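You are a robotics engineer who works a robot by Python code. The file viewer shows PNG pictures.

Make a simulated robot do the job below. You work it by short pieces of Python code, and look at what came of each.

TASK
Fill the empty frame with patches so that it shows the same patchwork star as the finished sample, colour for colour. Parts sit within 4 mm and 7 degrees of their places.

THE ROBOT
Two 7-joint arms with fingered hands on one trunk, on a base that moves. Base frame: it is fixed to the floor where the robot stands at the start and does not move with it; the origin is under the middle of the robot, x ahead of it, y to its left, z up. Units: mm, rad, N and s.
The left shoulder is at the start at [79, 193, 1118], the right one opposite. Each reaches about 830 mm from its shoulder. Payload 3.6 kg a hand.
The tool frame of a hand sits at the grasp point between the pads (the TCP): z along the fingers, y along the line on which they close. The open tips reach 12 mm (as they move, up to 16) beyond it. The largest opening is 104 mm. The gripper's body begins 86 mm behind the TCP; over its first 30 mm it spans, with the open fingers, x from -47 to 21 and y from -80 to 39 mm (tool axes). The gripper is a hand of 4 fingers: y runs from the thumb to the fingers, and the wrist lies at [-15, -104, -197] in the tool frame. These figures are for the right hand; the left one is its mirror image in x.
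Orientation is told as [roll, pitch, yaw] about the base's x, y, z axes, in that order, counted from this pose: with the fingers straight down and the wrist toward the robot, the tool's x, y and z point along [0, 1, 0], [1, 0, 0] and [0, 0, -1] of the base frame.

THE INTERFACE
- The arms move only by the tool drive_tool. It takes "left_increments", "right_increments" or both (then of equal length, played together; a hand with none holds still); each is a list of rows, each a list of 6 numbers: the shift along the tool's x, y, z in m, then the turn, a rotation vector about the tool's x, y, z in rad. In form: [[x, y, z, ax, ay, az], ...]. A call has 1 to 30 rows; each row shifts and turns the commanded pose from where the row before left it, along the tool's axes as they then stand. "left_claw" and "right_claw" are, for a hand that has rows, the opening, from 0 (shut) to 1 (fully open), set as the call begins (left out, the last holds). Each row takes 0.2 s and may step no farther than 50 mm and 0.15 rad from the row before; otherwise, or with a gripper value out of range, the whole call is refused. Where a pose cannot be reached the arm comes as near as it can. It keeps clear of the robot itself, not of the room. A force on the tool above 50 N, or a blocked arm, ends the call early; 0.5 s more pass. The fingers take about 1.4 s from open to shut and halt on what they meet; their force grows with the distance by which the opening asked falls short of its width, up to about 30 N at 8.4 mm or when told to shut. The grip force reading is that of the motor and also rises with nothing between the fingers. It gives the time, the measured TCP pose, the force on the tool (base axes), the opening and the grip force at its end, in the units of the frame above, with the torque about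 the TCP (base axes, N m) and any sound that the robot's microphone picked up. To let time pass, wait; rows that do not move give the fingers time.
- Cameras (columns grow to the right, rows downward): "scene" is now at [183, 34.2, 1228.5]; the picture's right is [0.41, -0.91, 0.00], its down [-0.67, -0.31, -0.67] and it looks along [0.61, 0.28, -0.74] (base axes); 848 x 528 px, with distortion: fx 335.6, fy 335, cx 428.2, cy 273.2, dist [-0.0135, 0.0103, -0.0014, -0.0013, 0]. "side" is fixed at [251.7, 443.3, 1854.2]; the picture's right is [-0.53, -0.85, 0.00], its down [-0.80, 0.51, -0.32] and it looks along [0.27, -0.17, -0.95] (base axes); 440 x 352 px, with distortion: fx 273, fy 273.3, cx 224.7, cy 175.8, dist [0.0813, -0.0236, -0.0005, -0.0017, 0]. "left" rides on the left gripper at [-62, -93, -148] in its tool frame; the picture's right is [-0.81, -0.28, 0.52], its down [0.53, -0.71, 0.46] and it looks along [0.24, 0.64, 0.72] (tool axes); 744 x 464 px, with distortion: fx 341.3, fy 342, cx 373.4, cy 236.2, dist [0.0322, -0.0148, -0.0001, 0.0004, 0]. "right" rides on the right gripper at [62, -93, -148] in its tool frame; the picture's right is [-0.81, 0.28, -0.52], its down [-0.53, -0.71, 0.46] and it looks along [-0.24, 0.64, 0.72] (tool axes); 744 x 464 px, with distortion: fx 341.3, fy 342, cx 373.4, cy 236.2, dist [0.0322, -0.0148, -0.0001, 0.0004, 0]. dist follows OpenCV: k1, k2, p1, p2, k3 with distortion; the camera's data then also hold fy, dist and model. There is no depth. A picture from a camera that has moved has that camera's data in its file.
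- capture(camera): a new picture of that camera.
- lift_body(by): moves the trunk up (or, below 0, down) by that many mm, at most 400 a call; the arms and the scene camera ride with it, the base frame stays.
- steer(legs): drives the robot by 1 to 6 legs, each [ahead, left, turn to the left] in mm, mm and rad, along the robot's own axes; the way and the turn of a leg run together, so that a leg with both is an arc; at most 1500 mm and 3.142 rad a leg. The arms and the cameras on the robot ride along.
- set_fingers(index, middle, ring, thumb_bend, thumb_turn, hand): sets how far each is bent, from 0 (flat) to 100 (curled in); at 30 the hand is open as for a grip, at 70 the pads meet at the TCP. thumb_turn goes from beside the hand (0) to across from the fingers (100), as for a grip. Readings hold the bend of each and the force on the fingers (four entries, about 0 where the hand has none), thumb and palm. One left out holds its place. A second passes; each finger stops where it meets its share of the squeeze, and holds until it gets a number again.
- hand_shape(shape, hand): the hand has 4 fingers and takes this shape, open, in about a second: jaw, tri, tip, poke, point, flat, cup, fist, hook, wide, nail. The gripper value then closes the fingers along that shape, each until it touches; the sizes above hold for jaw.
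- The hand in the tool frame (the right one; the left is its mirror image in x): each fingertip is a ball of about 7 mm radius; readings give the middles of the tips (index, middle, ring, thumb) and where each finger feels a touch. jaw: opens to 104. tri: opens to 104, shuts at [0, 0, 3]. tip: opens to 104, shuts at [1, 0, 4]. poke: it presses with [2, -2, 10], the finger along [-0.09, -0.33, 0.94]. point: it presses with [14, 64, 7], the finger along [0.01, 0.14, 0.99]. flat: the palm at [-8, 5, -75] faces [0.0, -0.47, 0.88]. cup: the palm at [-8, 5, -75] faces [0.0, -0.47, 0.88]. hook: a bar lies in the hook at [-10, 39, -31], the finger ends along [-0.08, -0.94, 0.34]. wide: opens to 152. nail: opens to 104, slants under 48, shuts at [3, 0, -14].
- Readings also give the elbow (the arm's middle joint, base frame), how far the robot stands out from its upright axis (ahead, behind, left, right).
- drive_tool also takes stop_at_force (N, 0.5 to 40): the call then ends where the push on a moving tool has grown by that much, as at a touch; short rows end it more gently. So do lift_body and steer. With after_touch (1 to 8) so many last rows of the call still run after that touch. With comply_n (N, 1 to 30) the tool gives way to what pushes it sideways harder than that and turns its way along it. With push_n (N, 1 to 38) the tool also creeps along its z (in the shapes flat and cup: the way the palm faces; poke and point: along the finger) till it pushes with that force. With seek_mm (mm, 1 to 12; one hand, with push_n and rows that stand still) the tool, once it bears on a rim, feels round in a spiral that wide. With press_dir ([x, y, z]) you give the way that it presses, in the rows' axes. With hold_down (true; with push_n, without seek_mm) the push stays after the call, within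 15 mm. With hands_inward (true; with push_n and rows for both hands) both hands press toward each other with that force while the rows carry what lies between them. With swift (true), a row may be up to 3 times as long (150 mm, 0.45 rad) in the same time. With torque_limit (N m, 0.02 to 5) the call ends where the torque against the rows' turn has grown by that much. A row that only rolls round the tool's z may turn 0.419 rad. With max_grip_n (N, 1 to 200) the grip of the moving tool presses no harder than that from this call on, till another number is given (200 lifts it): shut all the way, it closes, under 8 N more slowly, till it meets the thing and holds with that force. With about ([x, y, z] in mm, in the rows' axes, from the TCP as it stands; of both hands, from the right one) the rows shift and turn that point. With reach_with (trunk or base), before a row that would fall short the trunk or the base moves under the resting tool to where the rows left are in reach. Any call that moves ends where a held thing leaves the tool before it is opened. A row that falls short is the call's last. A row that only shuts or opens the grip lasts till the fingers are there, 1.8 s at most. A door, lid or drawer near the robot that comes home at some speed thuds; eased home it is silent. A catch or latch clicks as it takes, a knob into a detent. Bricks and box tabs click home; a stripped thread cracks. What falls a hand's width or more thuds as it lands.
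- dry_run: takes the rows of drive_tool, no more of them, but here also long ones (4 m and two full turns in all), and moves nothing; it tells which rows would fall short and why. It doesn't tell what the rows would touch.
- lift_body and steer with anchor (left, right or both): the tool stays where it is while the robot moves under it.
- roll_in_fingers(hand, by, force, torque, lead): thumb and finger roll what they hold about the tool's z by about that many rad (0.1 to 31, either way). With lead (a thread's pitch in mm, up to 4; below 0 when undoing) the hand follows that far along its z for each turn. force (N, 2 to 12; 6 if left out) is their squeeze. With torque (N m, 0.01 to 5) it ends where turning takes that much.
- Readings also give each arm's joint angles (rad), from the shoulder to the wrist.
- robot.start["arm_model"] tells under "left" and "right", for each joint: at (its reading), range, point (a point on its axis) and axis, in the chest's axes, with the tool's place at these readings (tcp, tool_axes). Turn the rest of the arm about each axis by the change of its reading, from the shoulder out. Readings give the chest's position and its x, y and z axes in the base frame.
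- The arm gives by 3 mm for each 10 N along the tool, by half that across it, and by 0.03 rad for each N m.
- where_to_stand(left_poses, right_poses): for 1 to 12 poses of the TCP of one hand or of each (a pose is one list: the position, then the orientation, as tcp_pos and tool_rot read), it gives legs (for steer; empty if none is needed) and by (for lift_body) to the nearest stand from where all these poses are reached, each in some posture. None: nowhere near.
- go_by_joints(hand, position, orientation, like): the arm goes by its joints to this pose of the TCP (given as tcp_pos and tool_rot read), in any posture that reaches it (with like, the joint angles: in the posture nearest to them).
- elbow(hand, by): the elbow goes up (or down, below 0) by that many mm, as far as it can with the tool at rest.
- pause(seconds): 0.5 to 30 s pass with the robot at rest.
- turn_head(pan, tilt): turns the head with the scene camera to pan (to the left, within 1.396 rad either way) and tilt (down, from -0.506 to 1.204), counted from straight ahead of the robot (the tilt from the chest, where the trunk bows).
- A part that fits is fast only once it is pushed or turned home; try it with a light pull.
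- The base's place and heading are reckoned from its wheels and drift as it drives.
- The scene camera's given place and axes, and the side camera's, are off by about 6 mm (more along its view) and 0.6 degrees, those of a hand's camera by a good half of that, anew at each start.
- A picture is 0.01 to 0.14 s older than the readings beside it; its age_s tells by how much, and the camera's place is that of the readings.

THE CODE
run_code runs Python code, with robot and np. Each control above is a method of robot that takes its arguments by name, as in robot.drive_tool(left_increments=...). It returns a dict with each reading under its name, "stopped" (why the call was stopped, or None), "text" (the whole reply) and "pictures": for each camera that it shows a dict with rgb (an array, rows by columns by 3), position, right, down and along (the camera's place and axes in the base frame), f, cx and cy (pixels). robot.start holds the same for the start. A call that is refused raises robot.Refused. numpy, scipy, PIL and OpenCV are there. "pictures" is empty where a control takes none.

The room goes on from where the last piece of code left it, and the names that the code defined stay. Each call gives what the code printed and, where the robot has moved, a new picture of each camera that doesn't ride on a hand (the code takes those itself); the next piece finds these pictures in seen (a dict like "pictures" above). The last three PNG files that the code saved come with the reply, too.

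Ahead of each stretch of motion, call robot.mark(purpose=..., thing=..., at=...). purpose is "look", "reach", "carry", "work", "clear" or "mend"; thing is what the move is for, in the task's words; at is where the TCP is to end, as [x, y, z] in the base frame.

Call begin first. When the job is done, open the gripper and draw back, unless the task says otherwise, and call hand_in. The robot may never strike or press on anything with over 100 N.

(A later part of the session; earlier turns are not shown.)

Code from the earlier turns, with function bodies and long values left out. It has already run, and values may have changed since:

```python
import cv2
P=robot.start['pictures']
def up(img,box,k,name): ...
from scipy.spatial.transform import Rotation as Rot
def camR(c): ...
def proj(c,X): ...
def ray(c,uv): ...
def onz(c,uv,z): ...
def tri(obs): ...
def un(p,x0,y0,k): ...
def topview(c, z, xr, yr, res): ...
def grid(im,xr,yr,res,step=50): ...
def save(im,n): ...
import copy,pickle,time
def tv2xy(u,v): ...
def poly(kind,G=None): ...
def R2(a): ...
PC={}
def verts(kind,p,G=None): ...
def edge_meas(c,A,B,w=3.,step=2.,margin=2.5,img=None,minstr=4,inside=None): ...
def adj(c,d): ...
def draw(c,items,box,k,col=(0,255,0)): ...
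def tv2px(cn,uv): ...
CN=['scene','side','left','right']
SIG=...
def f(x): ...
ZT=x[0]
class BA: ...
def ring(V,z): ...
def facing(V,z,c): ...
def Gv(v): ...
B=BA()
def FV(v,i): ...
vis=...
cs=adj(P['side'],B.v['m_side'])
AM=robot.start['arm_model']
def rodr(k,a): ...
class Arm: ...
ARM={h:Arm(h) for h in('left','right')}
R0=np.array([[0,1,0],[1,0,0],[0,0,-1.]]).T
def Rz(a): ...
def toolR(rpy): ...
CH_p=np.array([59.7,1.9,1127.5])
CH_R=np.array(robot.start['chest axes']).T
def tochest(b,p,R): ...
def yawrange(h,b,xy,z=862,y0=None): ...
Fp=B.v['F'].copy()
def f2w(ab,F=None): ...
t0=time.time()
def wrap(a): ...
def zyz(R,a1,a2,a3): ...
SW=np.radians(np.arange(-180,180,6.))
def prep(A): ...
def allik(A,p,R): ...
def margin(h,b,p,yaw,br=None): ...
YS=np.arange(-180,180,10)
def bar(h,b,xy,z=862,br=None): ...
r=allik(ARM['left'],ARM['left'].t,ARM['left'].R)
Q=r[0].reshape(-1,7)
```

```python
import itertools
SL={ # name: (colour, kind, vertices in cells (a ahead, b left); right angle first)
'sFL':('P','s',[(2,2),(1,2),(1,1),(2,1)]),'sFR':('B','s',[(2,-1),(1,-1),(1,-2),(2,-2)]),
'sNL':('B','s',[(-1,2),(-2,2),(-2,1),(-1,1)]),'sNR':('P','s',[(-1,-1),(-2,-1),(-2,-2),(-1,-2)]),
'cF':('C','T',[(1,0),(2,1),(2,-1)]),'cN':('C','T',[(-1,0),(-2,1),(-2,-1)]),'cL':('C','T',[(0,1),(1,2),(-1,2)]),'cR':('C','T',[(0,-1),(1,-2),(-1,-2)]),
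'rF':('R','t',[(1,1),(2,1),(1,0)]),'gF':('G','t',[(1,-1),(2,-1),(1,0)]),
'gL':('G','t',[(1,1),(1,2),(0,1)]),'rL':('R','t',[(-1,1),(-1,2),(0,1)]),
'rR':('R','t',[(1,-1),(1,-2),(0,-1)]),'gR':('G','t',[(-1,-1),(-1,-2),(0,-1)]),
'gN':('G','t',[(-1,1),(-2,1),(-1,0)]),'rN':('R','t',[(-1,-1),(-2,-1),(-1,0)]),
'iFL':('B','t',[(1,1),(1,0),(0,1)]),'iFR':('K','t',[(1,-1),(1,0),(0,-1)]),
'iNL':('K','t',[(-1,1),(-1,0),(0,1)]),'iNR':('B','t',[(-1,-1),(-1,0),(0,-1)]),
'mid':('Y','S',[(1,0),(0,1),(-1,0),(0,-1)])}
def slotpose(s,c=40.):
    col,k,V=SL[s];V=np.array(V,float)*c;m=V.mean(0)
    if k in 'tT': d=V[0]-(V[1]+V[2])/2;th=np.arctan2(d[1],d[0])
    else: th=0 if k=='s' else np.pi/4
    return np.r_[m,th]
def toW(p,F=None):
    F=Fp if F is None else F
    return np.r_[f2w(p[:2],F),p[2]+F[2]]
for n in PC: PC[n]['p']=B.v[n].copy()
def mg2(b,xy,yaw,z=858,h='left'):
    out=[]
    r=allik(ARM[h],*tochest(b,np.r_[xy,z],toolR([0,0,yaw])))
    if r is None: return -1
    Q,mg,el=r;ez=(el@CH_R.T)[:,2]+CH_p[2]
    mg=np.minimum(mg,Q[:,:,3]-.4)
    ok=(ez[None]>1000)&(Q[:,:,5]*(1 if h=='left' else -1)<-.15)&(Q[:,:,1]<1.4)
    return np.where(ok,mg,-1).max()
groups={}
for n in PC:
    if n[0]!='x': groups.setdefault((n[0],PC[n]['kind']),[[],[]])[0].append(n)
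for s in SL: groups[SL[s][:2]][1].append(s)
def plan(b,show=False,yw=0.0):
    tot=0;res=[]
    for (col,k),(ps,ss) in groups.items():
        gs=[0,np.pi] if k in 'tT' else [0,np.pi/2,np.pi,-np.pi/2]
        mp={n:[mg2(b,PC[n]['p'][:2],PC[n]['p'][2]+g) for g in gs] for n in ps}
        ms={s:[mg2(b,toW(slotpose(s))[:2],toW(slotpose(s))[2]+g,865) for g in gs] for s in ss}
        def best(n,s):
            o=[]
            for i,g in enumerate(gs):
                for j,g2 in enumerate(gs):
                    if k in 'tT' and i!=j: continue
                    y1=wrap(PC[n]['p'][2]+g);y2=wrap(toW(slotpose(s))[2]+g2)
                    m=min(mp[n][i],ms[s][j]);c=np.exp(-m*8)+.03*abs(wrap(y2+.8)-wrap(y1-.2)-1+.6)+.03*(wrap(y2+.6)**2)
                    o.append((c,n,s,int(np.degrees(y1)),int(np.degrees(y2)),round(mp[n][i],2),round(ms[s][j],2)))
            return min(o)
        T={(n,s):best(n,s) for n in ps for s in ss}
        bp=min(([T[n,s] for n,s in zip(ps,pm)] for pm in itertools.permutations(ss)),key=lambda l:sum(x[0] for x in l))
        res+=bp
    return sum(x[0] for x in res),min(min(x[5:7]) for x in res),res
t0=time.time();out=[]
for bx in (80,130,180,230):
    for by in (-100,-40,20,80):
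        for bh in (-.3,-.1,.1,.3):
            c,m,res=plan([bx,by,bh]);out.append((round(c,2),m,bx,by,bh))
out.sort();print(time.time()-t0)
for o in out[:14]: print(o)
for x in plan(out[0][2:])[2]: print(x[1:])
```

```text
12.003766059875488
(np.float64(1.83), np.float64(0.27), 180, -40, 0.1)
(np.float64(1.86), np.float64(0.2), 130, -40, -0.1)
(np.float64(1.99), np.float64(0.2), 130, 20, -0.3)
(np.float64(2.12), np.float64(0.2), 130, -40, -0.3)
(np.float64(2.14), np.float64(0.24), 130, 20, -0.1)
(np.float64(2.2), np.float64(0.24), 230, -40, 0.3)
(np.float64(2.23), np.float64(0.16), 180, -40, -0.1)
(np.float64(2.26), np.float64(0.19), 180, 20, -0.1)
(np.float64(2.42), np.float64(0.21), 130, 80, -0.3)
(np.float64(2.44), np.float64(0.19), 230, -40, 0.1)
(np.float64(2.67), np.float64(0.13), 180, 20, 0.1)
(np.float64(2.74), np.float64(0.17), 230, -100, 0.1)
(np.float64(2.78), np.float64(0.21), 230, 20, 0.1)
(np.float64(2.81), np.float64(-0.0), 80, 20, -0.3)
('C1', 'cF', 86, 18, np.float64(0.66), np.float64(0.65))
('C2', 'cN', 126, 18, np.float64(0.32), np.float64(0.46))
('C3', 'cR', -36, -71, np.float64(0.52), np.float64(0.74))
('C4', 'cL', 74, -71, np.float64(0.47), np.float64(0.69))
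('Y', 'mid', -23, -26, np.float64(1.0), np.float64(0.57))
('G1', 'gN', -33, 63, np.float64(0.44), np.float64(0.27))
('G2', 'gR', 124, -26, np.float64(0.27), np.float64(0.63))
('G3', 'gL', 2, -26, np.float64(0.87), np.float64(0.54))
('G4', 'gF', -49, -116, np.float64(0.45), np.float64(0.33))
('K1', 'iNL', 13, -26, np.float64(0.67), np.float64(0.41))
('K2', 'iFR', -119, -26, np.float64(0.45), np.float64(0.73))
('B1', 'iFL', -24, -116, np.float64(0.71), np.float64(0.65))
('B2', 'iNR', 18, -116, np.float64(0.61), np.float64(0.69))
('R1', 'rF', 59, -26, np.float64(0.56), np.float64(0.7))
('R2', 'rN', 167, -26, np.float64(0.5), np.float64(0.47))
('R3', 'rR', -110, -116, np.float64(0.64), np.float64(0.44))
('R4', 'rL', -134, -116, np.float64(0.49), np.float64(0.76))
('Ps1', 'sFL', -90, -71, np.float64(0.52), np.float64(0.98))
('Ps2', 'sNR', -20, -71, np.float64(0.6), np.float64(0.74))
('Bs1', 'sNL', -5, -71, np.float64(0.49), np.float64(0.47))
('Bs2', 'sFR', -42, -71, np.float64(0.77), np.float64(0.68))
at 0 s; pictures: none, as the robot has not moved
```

```python
for b in ([170,-35,.05],[160,-35,0.],[170,-35,0.],[180,-40,.1]):
    c,m,res=plan(b);print(b,round(c,2),m)
print('thermos top',tri([(adj(P['scene'],B.v['m_scene']),(767,172)),(adj(P['side'],B.v['m_side']),un((851,108),0,0,3))]))
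for nm,a,b_ in (('sample TR',un((765,128),270,40,7),un((336,422),60,30,5)),('sample BR',un((760,803),270,40,7),un((490,600),60,30,5)),('ledge L',un((112,797),270,40,7),un((314,806),60,30,5)),('ledge R',un((780,843),270,40,7),un((525,608),60,30,5))):
    print(nm,tri([(adj(P['scene'],B.v['m_scene']),a),(adj(P['side'],B.v['m_side']),b_)]))
robot.mark(purpose='reach',thing='patches and empty frame',at=[578,315,1124])
r=robot.steer(legs=[[168,-38,0.05]])
print(r['text'])
P1={c:robot.capture(camera=c) for c in CN}
print(P1['left'].keys(),P1['left']['text'])
```

```text
[170, -35, 0.05] 1.81 0.27
[160, -35, 0.0] 1.78 0.27
[170, -35, 0.0] 1.82 0.24
[180, -40, 0.1] 1.83 0.27
thermos top (array([ 940.62, -296.98,  903.07]), [array([-4.8,  0.8]), array([ 1.2, -1. ])])
sample TR (array([ 866.28,  456.87, 1021.64]), [array([-0.8,  0.5]), array([ 0.1, -0.5])])
sample BR (array([779.53, 428.29, 856.93]), [array([-0.7,  0.4]), array([ 0.1, -0.5])])
ledge L (array([697.49, 618.33, 857.1 ]), [array([-0.2,  0.1]), array([ 0. , -0.2])])
ledge R (array([758.1 , 408.36, 858.18]), [array([-0.7,  0.4]), array([ 0.1, -0.4])])
time: 1.3
left_tcp_pos: [576.1, 315.7, 1123.4]
left_tool_rot: [0.0, 0.006, 0.057]
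left_ft_force: [0.4, 0.0, -0.3]
left_ft_torque: [-0.01, 0.1, 0.01]
left_finger_gap: 103.5
left_grip_force: 0.0
left_shape: jaw
left_bend: [30.0, 30.0, 30.0, 30.0, 97.0]
left_finger forces: [0.1, 0.0, 0.0, 0.0, 0.1, 0.0]
left_fingertips: [[-6.2, 58.0, 2.7], [10.8, 59.9, 4.3], [28.1, 59.5, -0.8], [-0.3, -59.2, 1.8]]
left_joint angles: [0.641, 1.827, 0.494, 2.105, 1.721, -1.395, 0.651]
left_elbow: [236.2, 464.4, 1211.8]
right_tcp_pos: [591.1, -47.9, 1139.1]
right_tool_rot: [0.001, 0.006, 0.057]
right_ft_force: [0.1, 0.3, -0.8]
right_ft_torque: [0.02, 0.07, -0.01]
right_finger_gap: 103.5
right_grip_force: 0.0
right_shape: jaw
right_bend: [30.0, 30.0, 30.0, 30.0, 97.0]
right_finger forces: [0.1, 0.0, 0.0, 0.1, 0.0, 0.1]
right_fingertips: [[6.5, 58.2, 3.4], [-11.3, 58.4, 4.0], [-27.2, 59.5, -0.2], [-0.4, -58.7, 2.2]]
right_joint angles: [2.496, 0.503, -1.148, 2.087, -1.642, 1.936, -1.62]
right_elbow: [524.0, -335.4, 1233.3]
trunk travel left (down, up): [-350.0, 186.0]
robot x, y, heading: [170.7, -32.3, 0.052]
stands out: [503.0, 271.0, 563.0, 390.0]
chest position: [232.2, -29.8, 1128.0]
chest axes: [[0.8482, 0.0479, -0.5275], [-0.0558, 0.9984, 0.0008], [0.5267, 0.0288, 0.8496]]
head pan, tilt: [0.424, 0.834]
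dict_keys(['stopped', 'text', 'taken', 'pictures']) taken
at 1 s; pictures: scene, side
```

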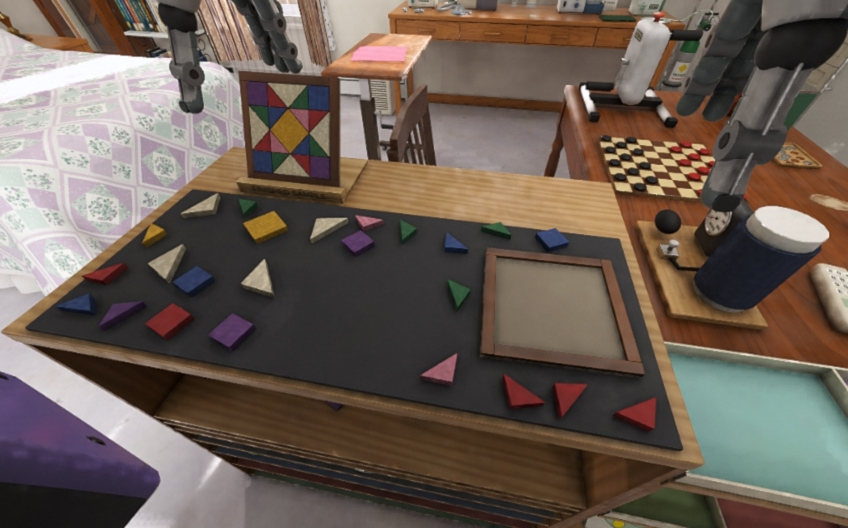

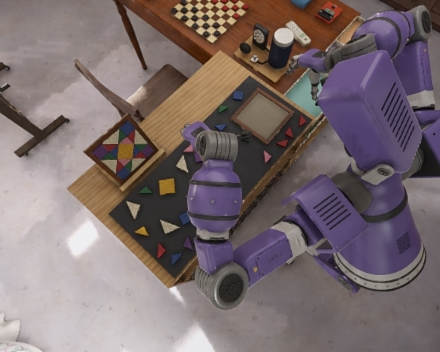

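```python
P1={c:P1[c]['pictures'][c] for c in CN}
for c in CN: print(c,P1[c]['position'],P1[c]['along'],P1[c]['right'],P1[c]['age_s'])
print(seen['scene']['position'],seen['scene']['along'])
GAM=2.2
def lin(c):
    c['f32']=(255*(c['rgb']/255.)**GAM).astype(np.float32);return c
def shiftw(c,e):
    o=dict(c);R=Rz(e[2]);o['position']=R@c['position']+[e[0],e[1],0]
    for k in('right','down','along'): o[k]=R@c[k]
    return o
for c in CN: lin(P[c]);lin(P1[c])
# colour references per camera
REF={}
for cn in CN:
    c=adj(P[cn],B.v['m_'+cn])
    for n in vis[cn]:
        u,v_=proj(c,np.r_[B.v[n][:2],ZT])[0]
        if n[0]!='x': REF.setdefault(cn,{}).setdefault(n[0],[]).append(c['rgb'][int(round(v_))-1:int(round(v_))+2,int(round(u))-1:int(round(u))+2].reshape(-1,3).mean(0))
    print(cn,{k:np.mean(v,0).round() for k,v in REF[cn].items()})
its=[np.c_[verts(PC[n]['kind'],B.v[n],Gv(B.v)),np.full(len(poly(PC[n]['kind'])),B.v['zt'][0])] for n in PC]+[np.c_[FV(B.v,i),np.full(4,B.v['Fz'][0])] for i in(0,1)]
save(draw(adj(P1['scene'],B.v['m_scene']),its,(20,170,700,450),2.5),'a.png')
save(draw(adj(P1['left'],B.v['m_left']),its,(0,0,744,464),2),'b.png')
save(draw(adj(P1['right'],B.v['m_right']),its,(0,0,744,464),2),'c.png')
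```

```text
scene [ 352.5   10.3 1227.8] [ 0.59  0.31 -0.74] [ 0.46 -0.89 -0.  ] 0.108
side [ 251.7  443.3 1854.2] [ 0.27 -0.17 -0.95] [-0.53 -0.85  0.  ] 0.121
left [ 485.9  248.2 1272.3] [ 0.63  0.28 -0.73] [-0.23 -0.82 -0.52] 0.119
right [ 495.9    9.  1286. ] [ 0.65 -0.21 -0.73] [ 0.32 -0.8   0.51] 0.123
[ 352.5   10.3 1227.8] [ 0.59  0.31 -0.74]
scene {'C': array([176., 163., 137.]), 'Y': array([166., 125.,  43.]), 'G': array([55., 89., 60.]), 'K': array([169., 110., 121.]), 'B': array([ 56.,  68., 105.]), 'R': array([138.,  51.,  50.]), 'P': array([ 91.,  62., 101.])}
side {'C': array([167., 153., 129.]), 'Y': array([159., 118.,  40.]), 'G': array([54., 83., 58.]), 'K': array([161., 106., 115.]), 'B': array([54., 65., 98.]), 'R': array([127.,  49.,  48.]), 'P': array([89., 58., 95.])}
left {'C': array([231., 216., 185.]), 'K': array([221., 150., 161.]), 'P': array([129.,  87., 138.]), 'G': array([ 78., 126.,  84.]), 'B': array([ 83.,  99., 147.])}
right {'C': array([217., 217., 192.]), 'K': array([206., 152., 166.]), 'P': array([128.,  90., 145.]), 'G': array([ 77., 130.,  90.]), 'B': array([ 81., 103., 154.]), 'R': array([178.,  74.,  74.])}
at 1 s; pictures: a.png, b.png, c.png
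```

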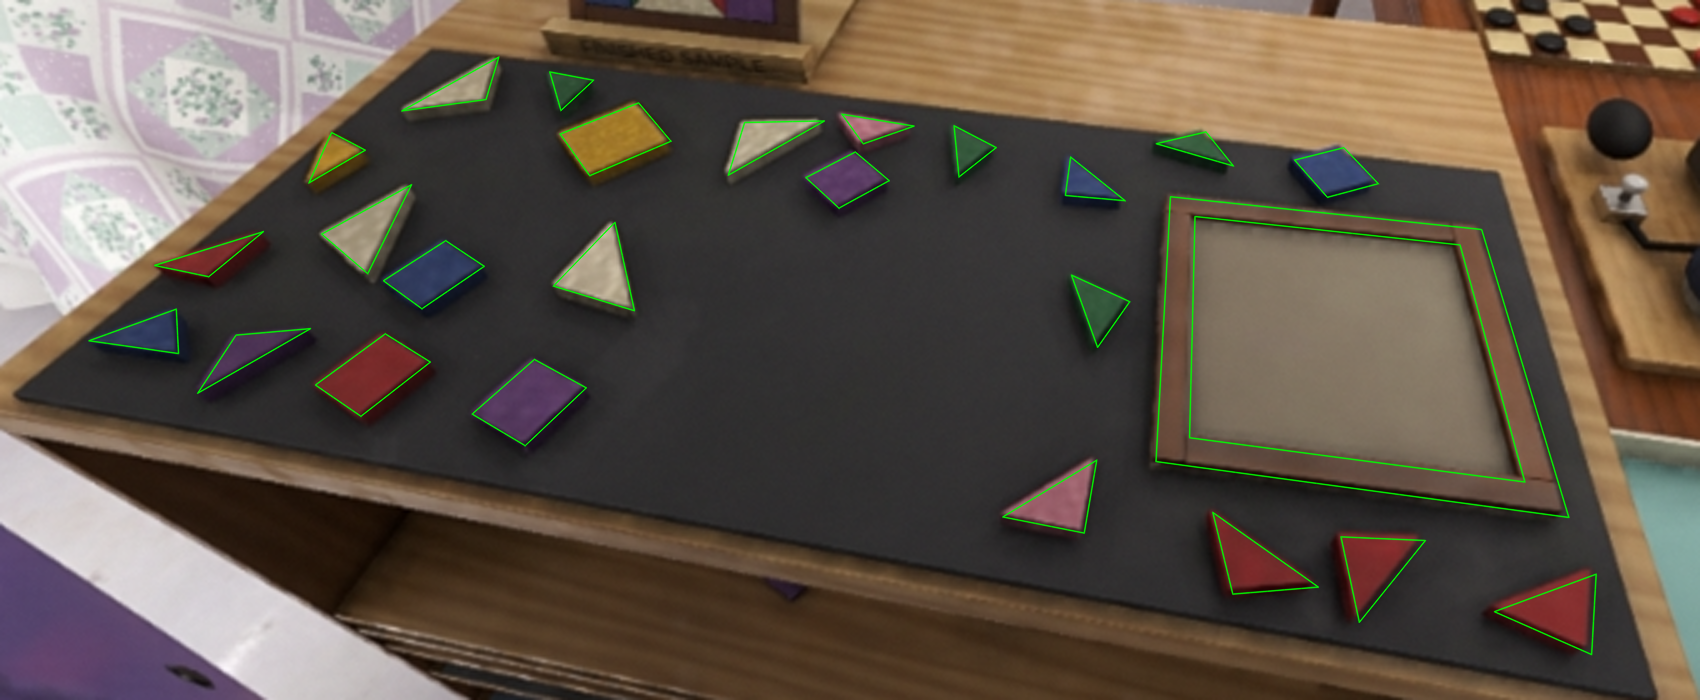

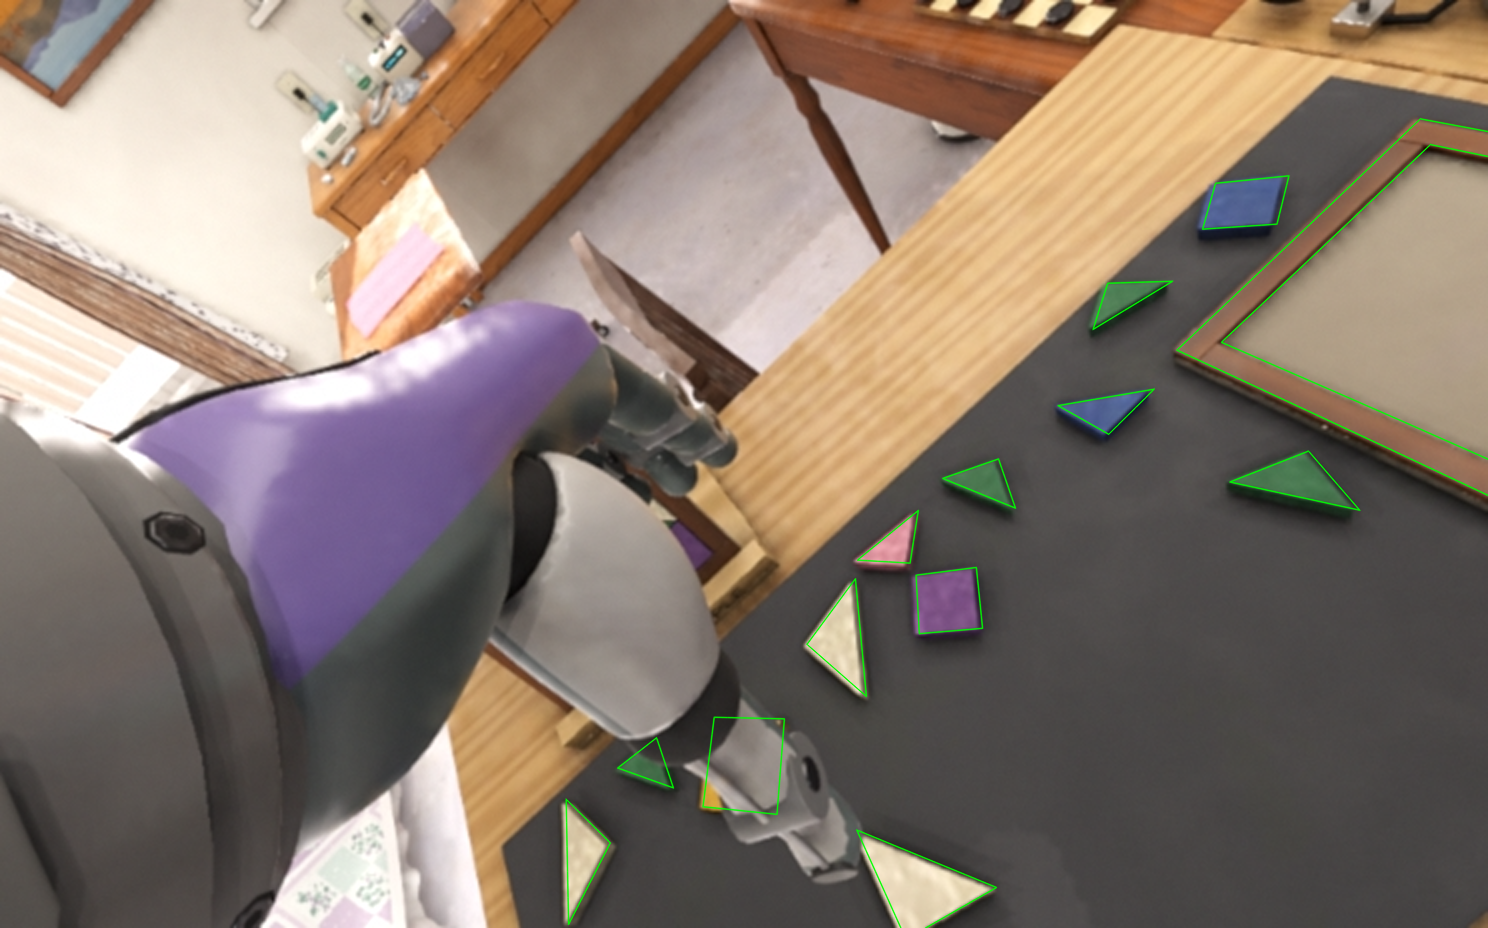

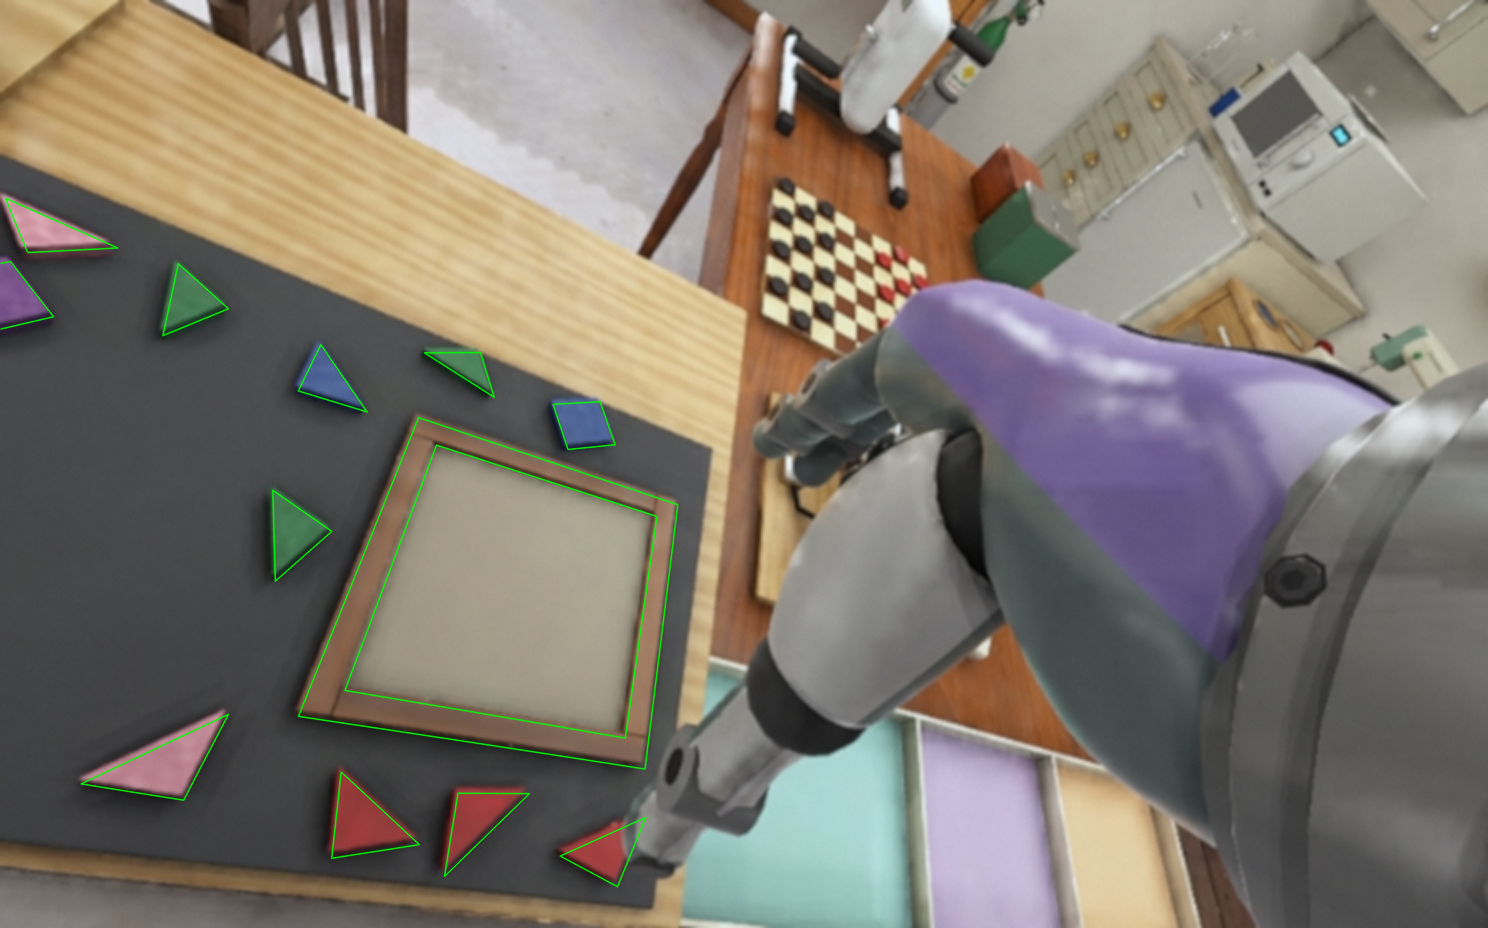

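```python
def camR(c):
    if '_R' not in c:
        R=np.array([c['right'],c['down'],c['along']],float);u,_,vt=np.linalg.svd(R);c['_R']=u@vt
    return c['_R']
def rv(w): return cv2.Rodrigues(np.asarray(w,float))[0]
def setpose(c,p,R):
    o=dict(c);o['position']=p;o['right'],o['down'],o['along']=R;o['_R']=R;return o
def adj(c,d):
    R=camR(c);return setpose(c,c['position']+d[:3]@R,rv(d[3:]).T@R)
def shiftw(c,e):
    R=Rz(e[2]);return setpose(c,R@c['position']+[e[0],e[1],0],camR(c)@R.T)
# hand camera mounts in the tool frame, from the start pictures
MNT={}
for h in('left','right'):
    Rt=toolR(robot.start[h+'_tool_rot']);MNT[h]=(Rt.T@(P[h]['position']-robot.start[h+'_tcp_pos']),camR(P[h])@Rt);print(MNT[h])
W=BA();VIEWS=[]
for cn in CN: W.par('m_'+cn,B.v['m_'+cn],SIG[cn],np.zeros(6))
W.par('e0',[0,0,0],[6,6,.01]);W.par('size',[39,55.5,38.3,55],3);W.par('zt',854.7,10);W.par('h',10,1);W.par('tilt',[0,0],.002)
W.par('F',B.v['F'],[10,10,.2]);W.par('Fs',[80.8,96.6],5);W.par('Fz',[0,-5.],2)   # rim top and floor, above the top of a patch on the mat
for n in PC: W.par(n,B.v[n],[10,10,.3]);PC[n]['at']='mat';PC[n]['key']=n
def zpl(v,xy): return v['zt'][0]+(np.asarray(xy)[...,:2]-[650,100])@v['tilt']
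def ring3(V3): return np.stack([V3,np.roll(V3,-1,0)],1)
def top3(v,n,key=None,at=None):
    key=key or PC[n]['key'];at=at or PC[n]['at'];V=verts(PC[n]['kind'],v[key],Gv(v))
    z=zpl(v,V)+(0 if at=='mat' else v['Fz'][1]+v['h'][0]);return np.c_[V,z]
def fr3(v,i,j): V=FV(v,i);return np.c_[V,zpl(v,V)+v['Fz'][j]]
class View:
    def __init__(s,cn,c,rd=None,epoch=1,held=None):
        s.cn=cn;s.c=lin(dict(c));s.c.pop('_R',None);s.id='n%d'%len(VIEWS);s.rd=rd;s.epoch=epoch;s.held=held;VIEWS.append(s);s.cache={};s.blocks=[]
        W.par(s.id,np.zeros(6),[.01]*3+[1e-5]*3 if cn=='side' else [.5]*3+[.0015]*3)
        s.deps=['m_'+cn,s.id]+(['e0'] if epoch==0 else [])
        s.state={n:(PC[n]['key'],PC[n]['at']) for n in PC}
        if cn in MNT:
            s.Rt=camR(s.c).T@MNT[cn][1];s.pt=s.c['position']-s.Rt@MNT[cn][0]
    def cam(s,v):
        k=b''.join(v[d].tobytes() for d in s.deps)
        if k not in s.cache:
            if len(s.cache)>60: s.cache={}
            c=adj(s.c,v['m_'+s.cn]);n=v[s.id];R=rv(n[3:]);o=s.pt if s.cn in MNT else c['position']
            c=setpose(c,o+R@(c['position']-o)+n[:3],camR(c)@R.T)
            if s.epoch==0: c=shiftw(c,v['e0'])
            s.cache[k]=c
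        return s.cache[k]
    def tool(s,v=None):
        v=v or W.v;n=v[s.id];return s.pt+n[:3],rv(n[3:])@s.Rt
def segdist(o,X,a,b):
    "least distance between the rays o->X and the segment a-b"
    best=np.full(len(X),1e9);D=X-o;L=np.linalg.norm(D,axis=1);D=D/L[:,None]
    for t in np.linspace(0,1,max(2,int(np.linalg.norm(b-a)/6))):
        p=a+(b-a)*t-o;k=np.clip(D@p,0,L);best=np.minimum(best,np.linalg.norm(D*k[:,None]-p,axis=1))
    return best
def hidden(o,X,V3,h,grow=.8):
    "rays o->X that cross the prism with top V3"
    V=V3[:,:2];e=np.roll(V,-1,0)-V;n=np.c_[e[:,1],-e[:,0]];n/=np.linalg.norm(n,axis=1)[:,None]
    zt=V3[:,2].mean();D=o-X
    lo=np.maximum((zt-h-X[:,2])/D[:,2],0);hi=(zt-.3-X[:,2])/D[:,2]
    for i in range(len(V)):
        a=(X[:,:2]-V[i])@n[i]-grow;b=D[:,:2]@n[i];b=np.where(abs(b)<1e-9,1e-9,b);t=-a/b
        hi=np.where(b>0,np.minimum(hi,t),hi);lo=np.where(b<0,np.maximum(lo,t),lo)
    return hi>lo
HM={'left':np.array([(0,400),(120,432),(370,345),(520,292),(600,310),(700,380),(745,440),(735,475),(690,505),(715,590),(745,690),(820,735),(872,850),(860,890),(810,892),(730,850),(680,775),(490,650),(440,740),(300,860),(275,928),(0,928)])/2}
HM['right']=np.c_[744-HM['left'][:,0],HM['left'][:,1]-np.where(HM['left'][:,1]<260,10,0)]
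def maskof(pl,shape=(464,744)):
    m=np.zeros(shape,np.uint8);cv2.fillPoly(m,[np.round(pl).astype(np.int32)],1);return m>0
def handmask(vw): return maskof(HM[vw.cn])
HUE={'C':(231,216,185),'K':(221,150,161),'P':(129,87,138),'G':(78,126,84),'B':(83,99,147),'R':(185,72,68),'Y':(222,170,58),'F':(165,118,90)}
def colok(vw,col,uv):
    img=vw.c['rgb'];u=np.clip(np.round(uv).astype(int),0,[img.shape[1]-1,img.shape[0]-1]);p=img[u[:,1],u[:,0]].astype(float)+1
    if vw.cn=='right': p=p*[1.05,1,.97]
    h=np.array(HUE[col],float);a=np.degrees(np.arccos(np.clip(p@h/np.linalg.norm(p,axis=1)/np.linalg.norm(h),-1,1)))
    return a<{'C':3.5,'K':5,'F':6.5}.get(col,7.5)
def colof(n): return n[1] if n[0]=='x' else n[0]
def occl(vw,c,X,uv,skip=None):
    bad=np.zeros(len(X),bool)
    if vw.cn in MNT:
        if not hasattr(vw,'mask'): vw.mask=cv2.dilate(handmask(vw).astype(np.uint8),np.ones((5,5),np.uint8))>0
        u=np.round(uv).astype(int);bad|=vw.mask[np.clip(u[:,1],0,463),np.clip(u[:,0],0,743)]
    for a,b,r in getattr(vw,'caps',[]): bad|=segdist(c['position'],X,a,b)<r
    for V3,h,n in vw.prisms:
        if n!=skip and np.linalg.norm(V3.mean(0)[:2]-X.mean(0)[:2])<170: bad|=hidden(c['position'],X,V3,h)
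    return bad
def inview(c,V3):
    q=(V3-c['position'])@camR(c).T
    if (q[:,2]<40).any() or (np.hypot(q[:,0],q[:,1])/q[:,2]>1.9).any(): return False
    uv=proj(c,V3);H_,W_=c['rgb'].shape[:2];return ((uv>0)&(uv<[W_,H_])).all(1).any()
def measure(vw,w=2.,only=None,frame=True,maxd=900):
    v=W.v;c=vw.cam(v);T=BA();T.v=v;H=v['h'][0]
    vw.prisms=[(top3(v,n,*vw.state[n]),H,n) for n in PC if vw.state[n][1]!='hand']
    if vw.held: vw.prisms.append((held3(vw,v),H,vw.held[0]))
    def mk(col,cen,skip,top=True):
        def ok(c,X,M):
            g=~occl(vw,c,X,M[:,2:4],skip)
            if col:
                s=np.sign(((proj(c,cen(X))-M[:,2:4])*M[:,4:6]).sum(1));g&=colok(vw,col,M[:,2:4]+M[:,4:6]*s[:,None]*2.2)
            return g
        return ok
    for V3,_,n in vw.prisms:
        if only is not None and n not in only: continue
        dist=np.linalg.norm(c['position']-V3.mean(0))
        if dist>maxd or not inview(c,V3): continue
        isheld=vw.held and n==vw.held[0]
        if isheld: f3=lambda v:held3(vw,v);deps=[vw.held[1],'size']+vw.held[2]
        else: key,at=vw.state[n];f3=lambda v,n=n,key=key,at=at:top3(v,n,key,at);deps=[key,'size','zt','tilt']+(['Fz','h'] if at!='mat' else [])
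        px=np.array([np.dot(*(lambda a,b,e:((b-a),np.array([-e[1],e[0]])/np.linalg.norm(e)))(*proj(c,[(A+B_)/2,(A+B_)/2-[0,0,H]]),np.diff(proj(c,[A,B_]),axis=0)[0])) for A,B_ in ring3(V3)])
        top=(px<.4)|(px>3.2);bot=px>5;m=V3.mean(0);st=2.5 if dist>330 else 3.5
        fn=T.edges(vw.cam,vw.deps,lambda v,f3=f3,top=top:ring3(f3(v))[top],deps,w=w,step=st,margin=3,minstr=1.2,ok=mk(colof(n),lambda X,m=m:X+(m-X)*.1,n),tag=(n,'t')) if top.any() else None
        if bot.any() and n[0] in 'CYK' and vw.state[n][1]!='frame':
            T.edges(vw.cam,vw.deps,lambda v,f3=f3,bot=bot:ring3(f3(v)-[0,0,v['h'][0]])[bot],list(set(deps+['h'])),w=w,step=st*1.5,margin=3,minstr=1.2,sig=.7,ok=mk(None,None,n),tag=(n,'b'))
    if frame and inview(c,fr3(v,0,0)) and np.linalg.norm(c['position']-fr3(v,0,0).mean(0))<maxd+200:
        fd=['F','Fs','Fz','zt','tilt'];m=fr3(v,0,0).mean(0);k=c['f']/np.linalg.norm(c['position']-m)
        fo=facing(FV(v,1),854,c)*5*k;fi=-facing(FV(v,0),854,c)*5*k
        for sel,i,j,col,sg,tag in(((fo<.2)|(fo>2.6),1,0,'F',1,'Fo'),((fi<.2)|(fi>2.6),0,0,'F',-1,'Fi'),(fi>2.6,0,1,None,1,'Fb')):
            if sel.any(): T.edges(vw.cam,vw.deps,lambda v,sel=sel,i=i,j=j:ring3(fr3(v,i,j))[sel],fd,w=w,step=6,margin=4,minstr=1.2,sig=.4 if j==0 else .8,ok=mk(col,lambda X,sg=sg:X+(m-X)*.05*sg,None),tag=('F',tag))
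    vw.blocks=T.blocks
def fit(views,free,ws=(4,2.5,1.6),extra=(),it=3,**kw):
    for w in ws:
        for vw in views: measure(vw,w,**kw)
        W.blocks=[b for vw in list(views)+list(extra) for b in vw.blocks]+EXTRA
        r=W.solve(free,it=it)
    return len(r),round(float(np.median(abs(r)))*.4,3)
EXTRA=[]
def show(vw,box=None,k=3,name='a.png',more=()):
    v=W.v;c=vw.cam(v);box=box or (0,0,c['rgb'].shape[1],c['rgb'].shape[0]);box=[max(0,int(b)) for b in box]
    im=draw(c,[p[0] for p in vw.prisms]+[fr3(v,0,0),fr3(v,1,0)]+list(more),box,k)
    for d,fn in vw.blocks:
        for uv,r in zip(fn.M[:,2:4],fn(v)):
            p=(uv-box[:2]+.5)*k-.5;cv2.circle(im,(int(round(p[0])),int(round(p[1]))),1,(255,255,255) if abs(r)<2 else (255,0,0),-1)
    if name: save(im,name)
    return im
V0=[View(cn,P[cn],epoch=0) for cn in CN];V1=[View(cn,P1[cn]) for cn in('scene','left','right')]
t0=time.time()
print(fit(V1,['F']+list(PC),ws=(5,3)))
print(fit(V0,['e0'],ws=(5,3)))
print(fit(V0+V1,list(W.v),ws=(3,2,1.6)),time.time()-t0)
def rep(ns=('e0','size','zt','h','tilt','F','Fs','Fz','m_left','m_scene','m_right')):
    for n in ns:
        k=np.array([1,1,1,57.3,57.3,57.3]) if n[:2] in('m_',) or n[0]=='n' else np.array([1,1,57.3]) if len(W.v[n])==3 else 1000 if n=='tilt' else 1
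        print(n,W.v[n]*k,'+-',W.sd.get(n,0*W.v[n])*k)
rep()
show(V1[0],(20,170,700,450),2.5)
```

```text
(array([ -61.84,  -92.84, -148.02]), array([[-0.81, -0.28,  0.52],
       [ 0.53, -0.72,  0.45],
       [ 0.25,  0.64,  0.73]]))
(array([  61.8,  -91.6, -146. ]), array([[-0.81,  0.28, -0.52],
       [-0.53, -0.71,  0.45],
       [-0.24,  0.64,  0.73]]))
(1462, 0.187)
(1328, 0.183)
(2822, 0.073) 14.793709993362427
e0 [ 1.36 -0.08  0.2 ] +- [0.95 0.78 0.06]
size [38.23 55.   37.27 54.29] +- [0.21 0.45 0.2  0.32]
zt [855.68] +- [2.71]
h [10.22] +- [0.2]
tilt [1.13 0.53] +- [1.42 1.58]
F [690.06 -11.57  18.84] +- [1.69 1.66 0.15]
Fs [80.33 96.41] +- [0.43 0.51]
Fz [-0.27 -5.  ] +- [0.16 2.  ]
m_left [ 1.24 -1.1  -0.66 -0.2   0.14 -0.05] +- [1.31 1.27 1.7  0.11 0.11 0.13]
m_scene [ 0.66  2.91  2.61  0.86  0.09 -0.13] +- [1.4  1.64 1.81 0.1  0.13 0.13]
m_right [-0.26 -0.25 -1.87 -0.22  0.2  -0.09] +- [1.46 1.35 1.72 0.12 0.11 0.13]
at 1 s; pictures: a.png
```

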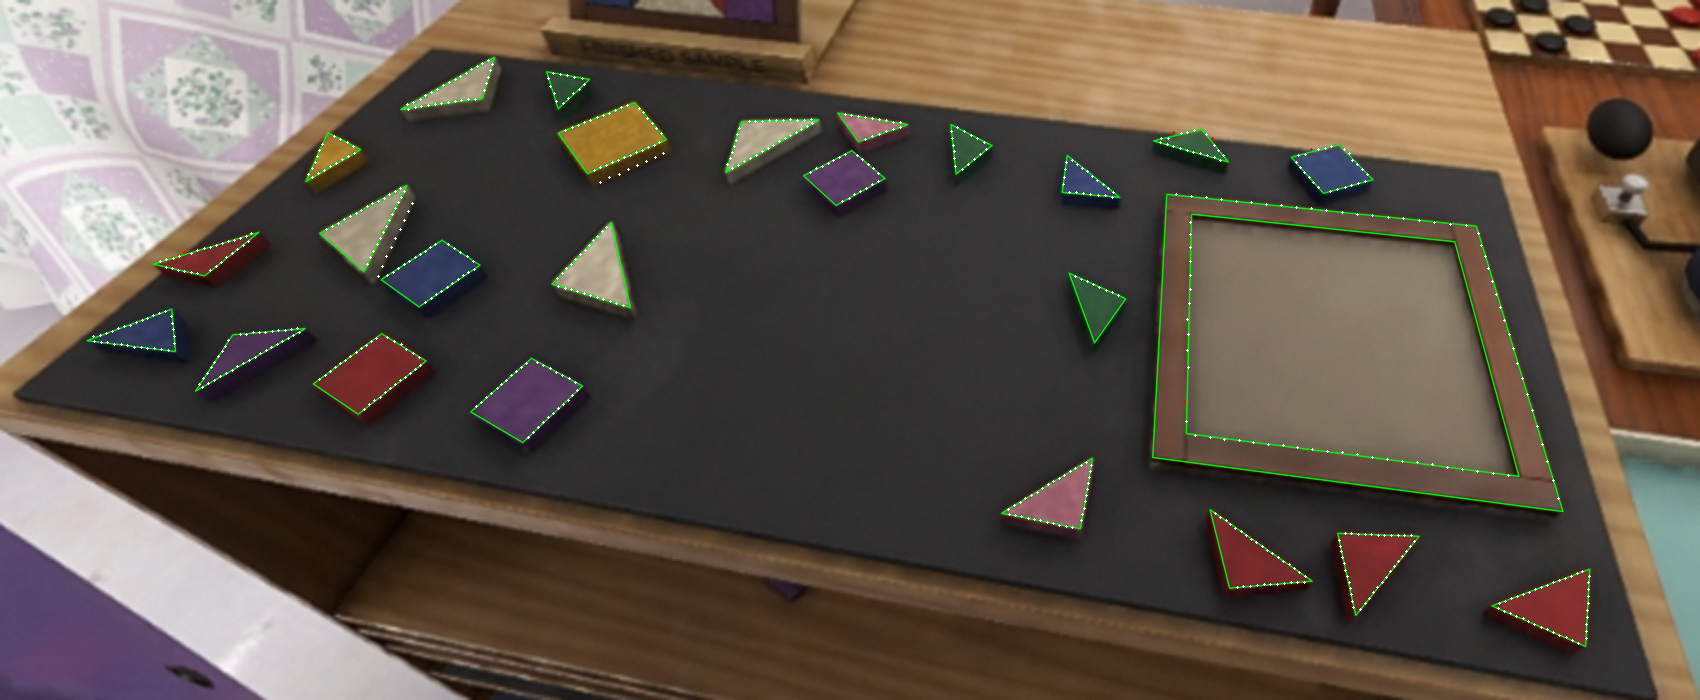

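```python
Fp=W.v['F'].copy()
for n in PC: PC[n]['p']=W.v[n].copy()
BASE=[170.7,-32.3,.052]
c,m,res=plan(BASE);print(c,m)
for x in res: print(x[1:5],float(x[5]),float(x[6]))
RD=r if isinstance(r,dict) else None
RD=robot.pause(seconds=.5) if False else None
CP={'left':(V1[1].pt.copy(),V1[1].Rt.copy()),'right':(V1[2].pt.copy(),V1[2].Rt.copy())}
def rpy(R): return Rot.from_matrix(R@R0.T).as_euler('xyz')
for h in CP: print(h,CP[h][0],rpy(CP[h][1])*1000)
def rows_of(start,poses):
    p,R=start;out=[]
    for p2,R2_ in poses:
        out.append([float(x) for x in np.r_[R.T@(p2-p)/1000,cv2.Rodrigues(R.T@R2_)[0].ravel()]]);p,R=p2,R2_
    return out
def arc(start,p1,e1,up0=40,up1=40,lift=0,dyaw=None,n=None,vmax=44,wmax=.135):
    "flowing path: leaves upward, arrives from above"
    p0,Ra=start;e0=rpy(Ra);e1=np.array(e1,float);p1=np.array(p1,float)
    e1[2]=e0[2]+(wrap(e1[2]-e0[2]) if dyaw is None else dyaw+wrap(e1[2]-e0[2]-dyaw))
    s=np.linspace(0,1,400)[:,None];a=p0+[0,0,lift]
    Pp=(1-s)**3*a+3*(1-s)**2*s*(a+[0,0,up0])+3*(1-s)*s*s*(p1+[0,0,up1])+s**3*p1;E=e0+(e1-e0)*(3*s*s-2*s**3)
    if lift: Pp=np.r_[np.linspace(p0,a,40),Pp];E=np.r_[np.tile(e0,(40,1)),E]
    d0=np.linalg.norm(Pp-p0,axis=1);d1=np.linalg.norm(Pp-p1,axis=1)
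    vl=np.minimum(vmax,np.minimum((7 if lift else 14)+.8*d0,9+.7*d1))[1:]
    c=np.r_[0,np.cumsum(np.maximum(np.linalg.norm(np.diff(Pp,axis=0),axis=1)/vl,np.linalg.norm(np.diff(E,axis=0),axis=1)/wmax))]
    n=max(n or 0,int(np.ceil(c[-1])));t=np.linspace(0,c[-1],n+1)[1:]
    return [(np.array([np.interp(x,c,Pp[:,i]) for i in range(3)]),toolR([np.interp(x,c,E[:,i]) for i in range(3)])) for x in t]
pk=np.array([560,-350,990.]);Rk=toolR([0,0,1.0])
ck=setpose(P1['right'],pk+Rk@MNT['right'][0],MNT['right'][1]@Rk.T);print('frame in right cam',proj(ck,fr3(W.v,1,0)))
pR=arc(CP['right'],pk,[0,0,1.0],0,0)
p=W.v['Ps2'];pL=arc(CP['left'],[p[0],p[1],900],[0,0,p[2]-np.pi/2],0,60,n=len(pR))
print(len(pR),len(pL))
d=robot.dry_run(left_increments=rows_of(CP['left'],pL),right_increments=rows_of(CP['right'],pR));print(d)
pl2=pL+[(np.r_[f2w((-60,-60)),880],toolR([0,0,-1.24]))]
print(robot.dry_run(left_increments=rows_of(CP['left'],pl2))['text'])
```

```text
1.8181379046514925 0.27
('C1', 'cF', 87, 18) 0.63 0.65
('C2', 'cN', 126, 18) 0.35 0.47
('C3', 'cR', -36, -71) 0.5 0.78
('C4', 'cL', 74, -71) 0.44 0.7
('Y', 'mid', -22, -26) 0.94 0.57
('G1', 'gN', -32, 63) 0.49 0.28
('G2', 'gR', 124, -26) 0.27 0.64
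('G3', 'gL', 2, -26) 0.87 0.55
('G4', 'gF', -49, -116) 0.45 0.32
('K1', 'iNL', 13, -26) 0.67 0.42
('K2', 'iFR', -119, -26) 0.45 0.74
('B1', 'iFL', -24, -116) 0.71 0.66
('B2', 'iNR', 19, -116) 0.58 0.72
('R1', 'rF', 58, -26) 0.54 0.71
('R2', 'rN', 167, -26) 0.5 0.48
('R3', 'rR', -109, -116) 0.64 0.43
('R4', 'rL', -134, -116) 0.53 0.76
('Ps1', 'sFL', -90, -71) 0.5 0.99
('Ps2', 'sNR', -20, -71) 0.59 0.75
('Bs1', 'sNL', -5, -71) 0.48 0.47
('Bs2', 'sFR', -42, -71) 0.8 0.72
left [ 575.01  315.07 1124.17] [ 0.52  1.49 54.48]
right [ 590.12  -47.52 1139.53] [ 1.68  4.05 54.37]
frame in right cam [[369.62  53.8 ]
 [260.86  35.5 ]
 [326.07 157.99]
 [426.85 148.12]]
10 10
{'stopped': None, 'text': 'right hand would fall short: row 7, 8, 9, 10 (row 7: joint 7 at its end (1 is at the shoulder); short by 22.0 mm and 0.07 rad; another posture of the arm reaches the last pose; with reach_with the robot looks for a place from which the rows are in reach)\nleft fingertips at the last pose, as now bent (base frame): [[716.0, 281.0, 897.0], [723.0, 296.0, 896.0], [730.0, 312.0, 900.0], [608.0, 327.0, 898.0]]\nright fingertips at the last pose, as now bent (base frame): [[584.0, -297.0, 990.0], [599.0, -306.0, 989.0], [613.0, -315.0, 993.0], [526.0, -399.0, 990.0]]', 'right hand would fall short': 'row 7, 8, 9, 10 (row 7: joint 7 at its end (1 is at the shoulder); short by 22.0 mm and 0.07 rad; another posture of the arm reaches the last pose; with reach_with the robot looks for a place from which the rows are in reach)', 'left fingertips at the last pose, as now bent (base frame)': [[716.0, 281.0, 897.0], [723.0, 296.0, 896.0], [730.0, 312.0, 900.0], [608.0, 327.0, 898.0]], 'right fingertips at the last pose, as now bent (base frame)': [[584.0, -297.0, 990.0], [599.0, -306.0, 989.0], [613.0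, -315.0, 993.0], [526.0, -399.0, 990.0]], 'pictures': {}}
left hand would fall short: row 11 (row 11: joint 2 at its end (1 is at the shoulder); short by 47.0 mm and 0.105 rad; another posture of the arm reaches the last pose; with reach_with the robot looks for a place from which the rows are in reach)
left fingertips at the last pose, as now bent (base frame): [[663.0, -143.0, 877.0], [680.0, -139.0, 876.0], [696.0, -134.0, 880.0], [631.0, -31.0, 878.0]]
at 1 s; pictures: scene, side
```

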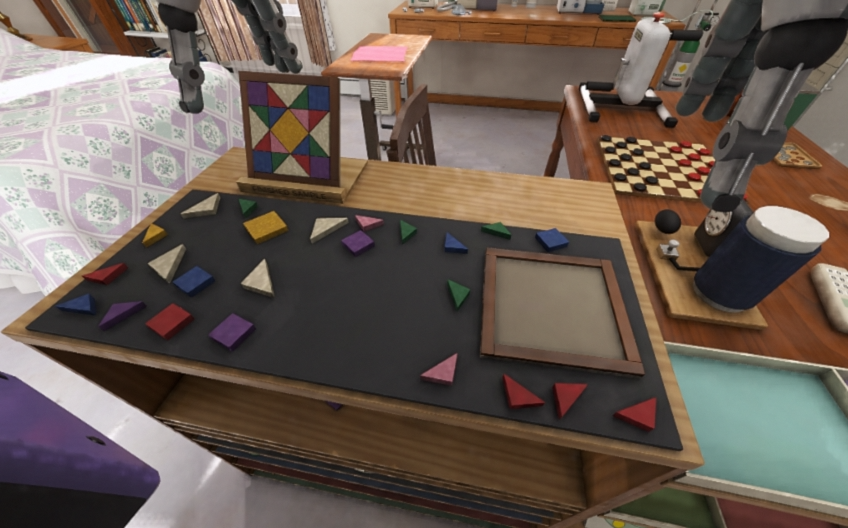

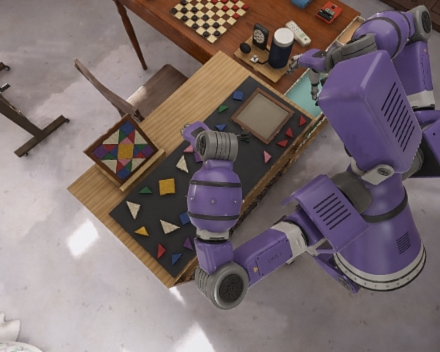

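```python
def sols(p,yaw,h='left',b=BASE):
    Q,mg,el=allik(ARM[h],*tochest(b,np.array(p,float),toolR([0,0,yaw])))
    E=(el@CH_R.T+CH_p)@Rz(b[2]).T+[b[0],b[1],0];out=[]
    for i in range(4):
        for j in range(0,len(SW),2):
            if mg[i,j]>.1 and Q[i,j,5]<0 and E[j,2]>950 and Q[i,j,1]<1.57: out.append((Q[i,j],mg[i,j],E[j]))
    return out
p=W.v['Ps2']
for pp,y in (([p[0],p[1],920],p[2]-np.pi/2),(np.r_[f2w((-60,-60)),870],-1.24)):
    print(pp,y)
    for q,m,e in sols(pp,y): print(q,round(m,2),e.round())
for pk,e in (([600,-330,1000],[0,0,.6]),([620,-330,990],[0,0,.7]),([640,-340,990],[0,0,.8]),([580,-350,1000],[0,0,.5]),([640,-320,1000],[0,0,.5])):
    pk=np.array(pk,float);Rk=toolR(e);ck=setpose(P1['right'],pk+Rk@MNT['right'][0],MNT['right'][1]@Rk.T)
    pR=arc(CP['right'],pk,e,0,0)
    print(pk,e,proj(ck,fr3(W.v,1,0)).round().tolist(),robot.dry_run(right_increments=rows_of(CP['right'],pR))['text'][:110])
```

```text
[np.float64(667.1686268882437), np.float64(305.1100825571481), 920] -0.35299584858012945
[ 1.04  0.93 -0.08  1.94  1.12 -1.53  0.02] 0.47 [338. 419. 963.]
[ 1.09  1.09 -0.25  1.94  1.22 -1.37  0.09] 0.57 [ 324.  444. 1002.]
[ 1.25  1.24 -0.53  1.94  1.32 -1.2   0.14] 0.57 [ 315.  461. 1046.]
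[ 1.71  1.36 -1.11  1.94  1.41 -1.02  0.18] 0.57 [ 310.  470. 1093.]
[ 2.54  1.36 -2.04  1.94  1.5  -0.85  0.21] 0.43 [ 310.  470. 1141.]
[ 2.83 -0.15  2.39  1.94 -1.41 -1.02 -2.13] 0.13 [ 488.  151. 1304.]
[ 2.71 -0.27  2.24  1.94 -1.32 -1.19 -2.09] 0.14 [ 506.  120. 1272.]
[652.64 -87.73 870.  ] -1.24
[ 1.63  0.35 -1.11  1.77  1.18 -1.26 -0.05] 0.75 [504. 262. 984.]
[ 1.78  0.4  -1.31  1.77  1.28 -1.1   0.01] 0.75 [ 515.  277. 1025.]
[ 1.95  0.43 -1.52  1.77  1.38 -0.94  0.05] 0.75 [ 523.  284. 1068.]
[ 2.12  0.42 -1.73  1.77  1.49 -0.77  0.08] 0.75 [ 528.  282. 1112.]
[ 2.29  0.38 -1.93  1.77  1.61 -0.61  0.09] 0.63 [ 530.  272. 1156.]
[ 2.43  0.31 -2.12  1.77  1.77 -0.44  0.05] 0.44 [ 528.  253. 1196.]
[ 2.56  0.22 -2.3   1.77  2.05 -0.28 -0.11] 0.27 [ 522.  227. 1232.]
[ 2.67  0.11 -2.45  1.77  2.72 -0.16 -0.67] 0.11 [ 514.  195. 1261.]
[ 600. -330. 1000.] [0, 0, 0.6] [[223.0, -3.0], [62.0, 11.0], [215.0, 160.0], [328.0, 105.0]] right hand would fall short: row 8, 9 (row 8: joint 7 at its end (1 is at the shoulder); short by 8.0 mm and 0
[ 620. -330.  990.] [0, 0, 0.7] [[247.0, 1.0], [84.0, 2.0], [218.0, 156.0], [342.0, 111.0]] right hand would fall short: row 8, 9, 10 (row 8: joint 7 at its end (1 is at the shoulder); short by 11.0 mm 
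[ 640. -340.  990.] [0, 0, 0.8] [[265.0, 7.0], [105.0, -5.0], [215.0, 147.0], [348.0, 116.0]] right hand would fall short: row 8, 9, 10 (row 8: joint 7 at its end (1 is at the shoulder); short by 35.0 mm 
[ 580. -350. 1000.] [0, 0, 0.5] [[191.0, -27.0], [28.0, -5.0], [203.0, 141.0], [308.0, 81.0]] right hand would fall short: row 10 (row 10: joint 7 at its end (1 is at the shoulder); short by 12.0 mm and 0
[ 640. -320. 1000.] [0, 0, 0.5] [[153.0, -16.0], [-50.0, 18.0], [153.0, 181.0], [285.0, 103.0]] every row is in reach
right fingertips at the last pose, as now bent (base frame): [[686.0, -286.0, 1000.0], [
at 1 s; pictures: scene, side
```

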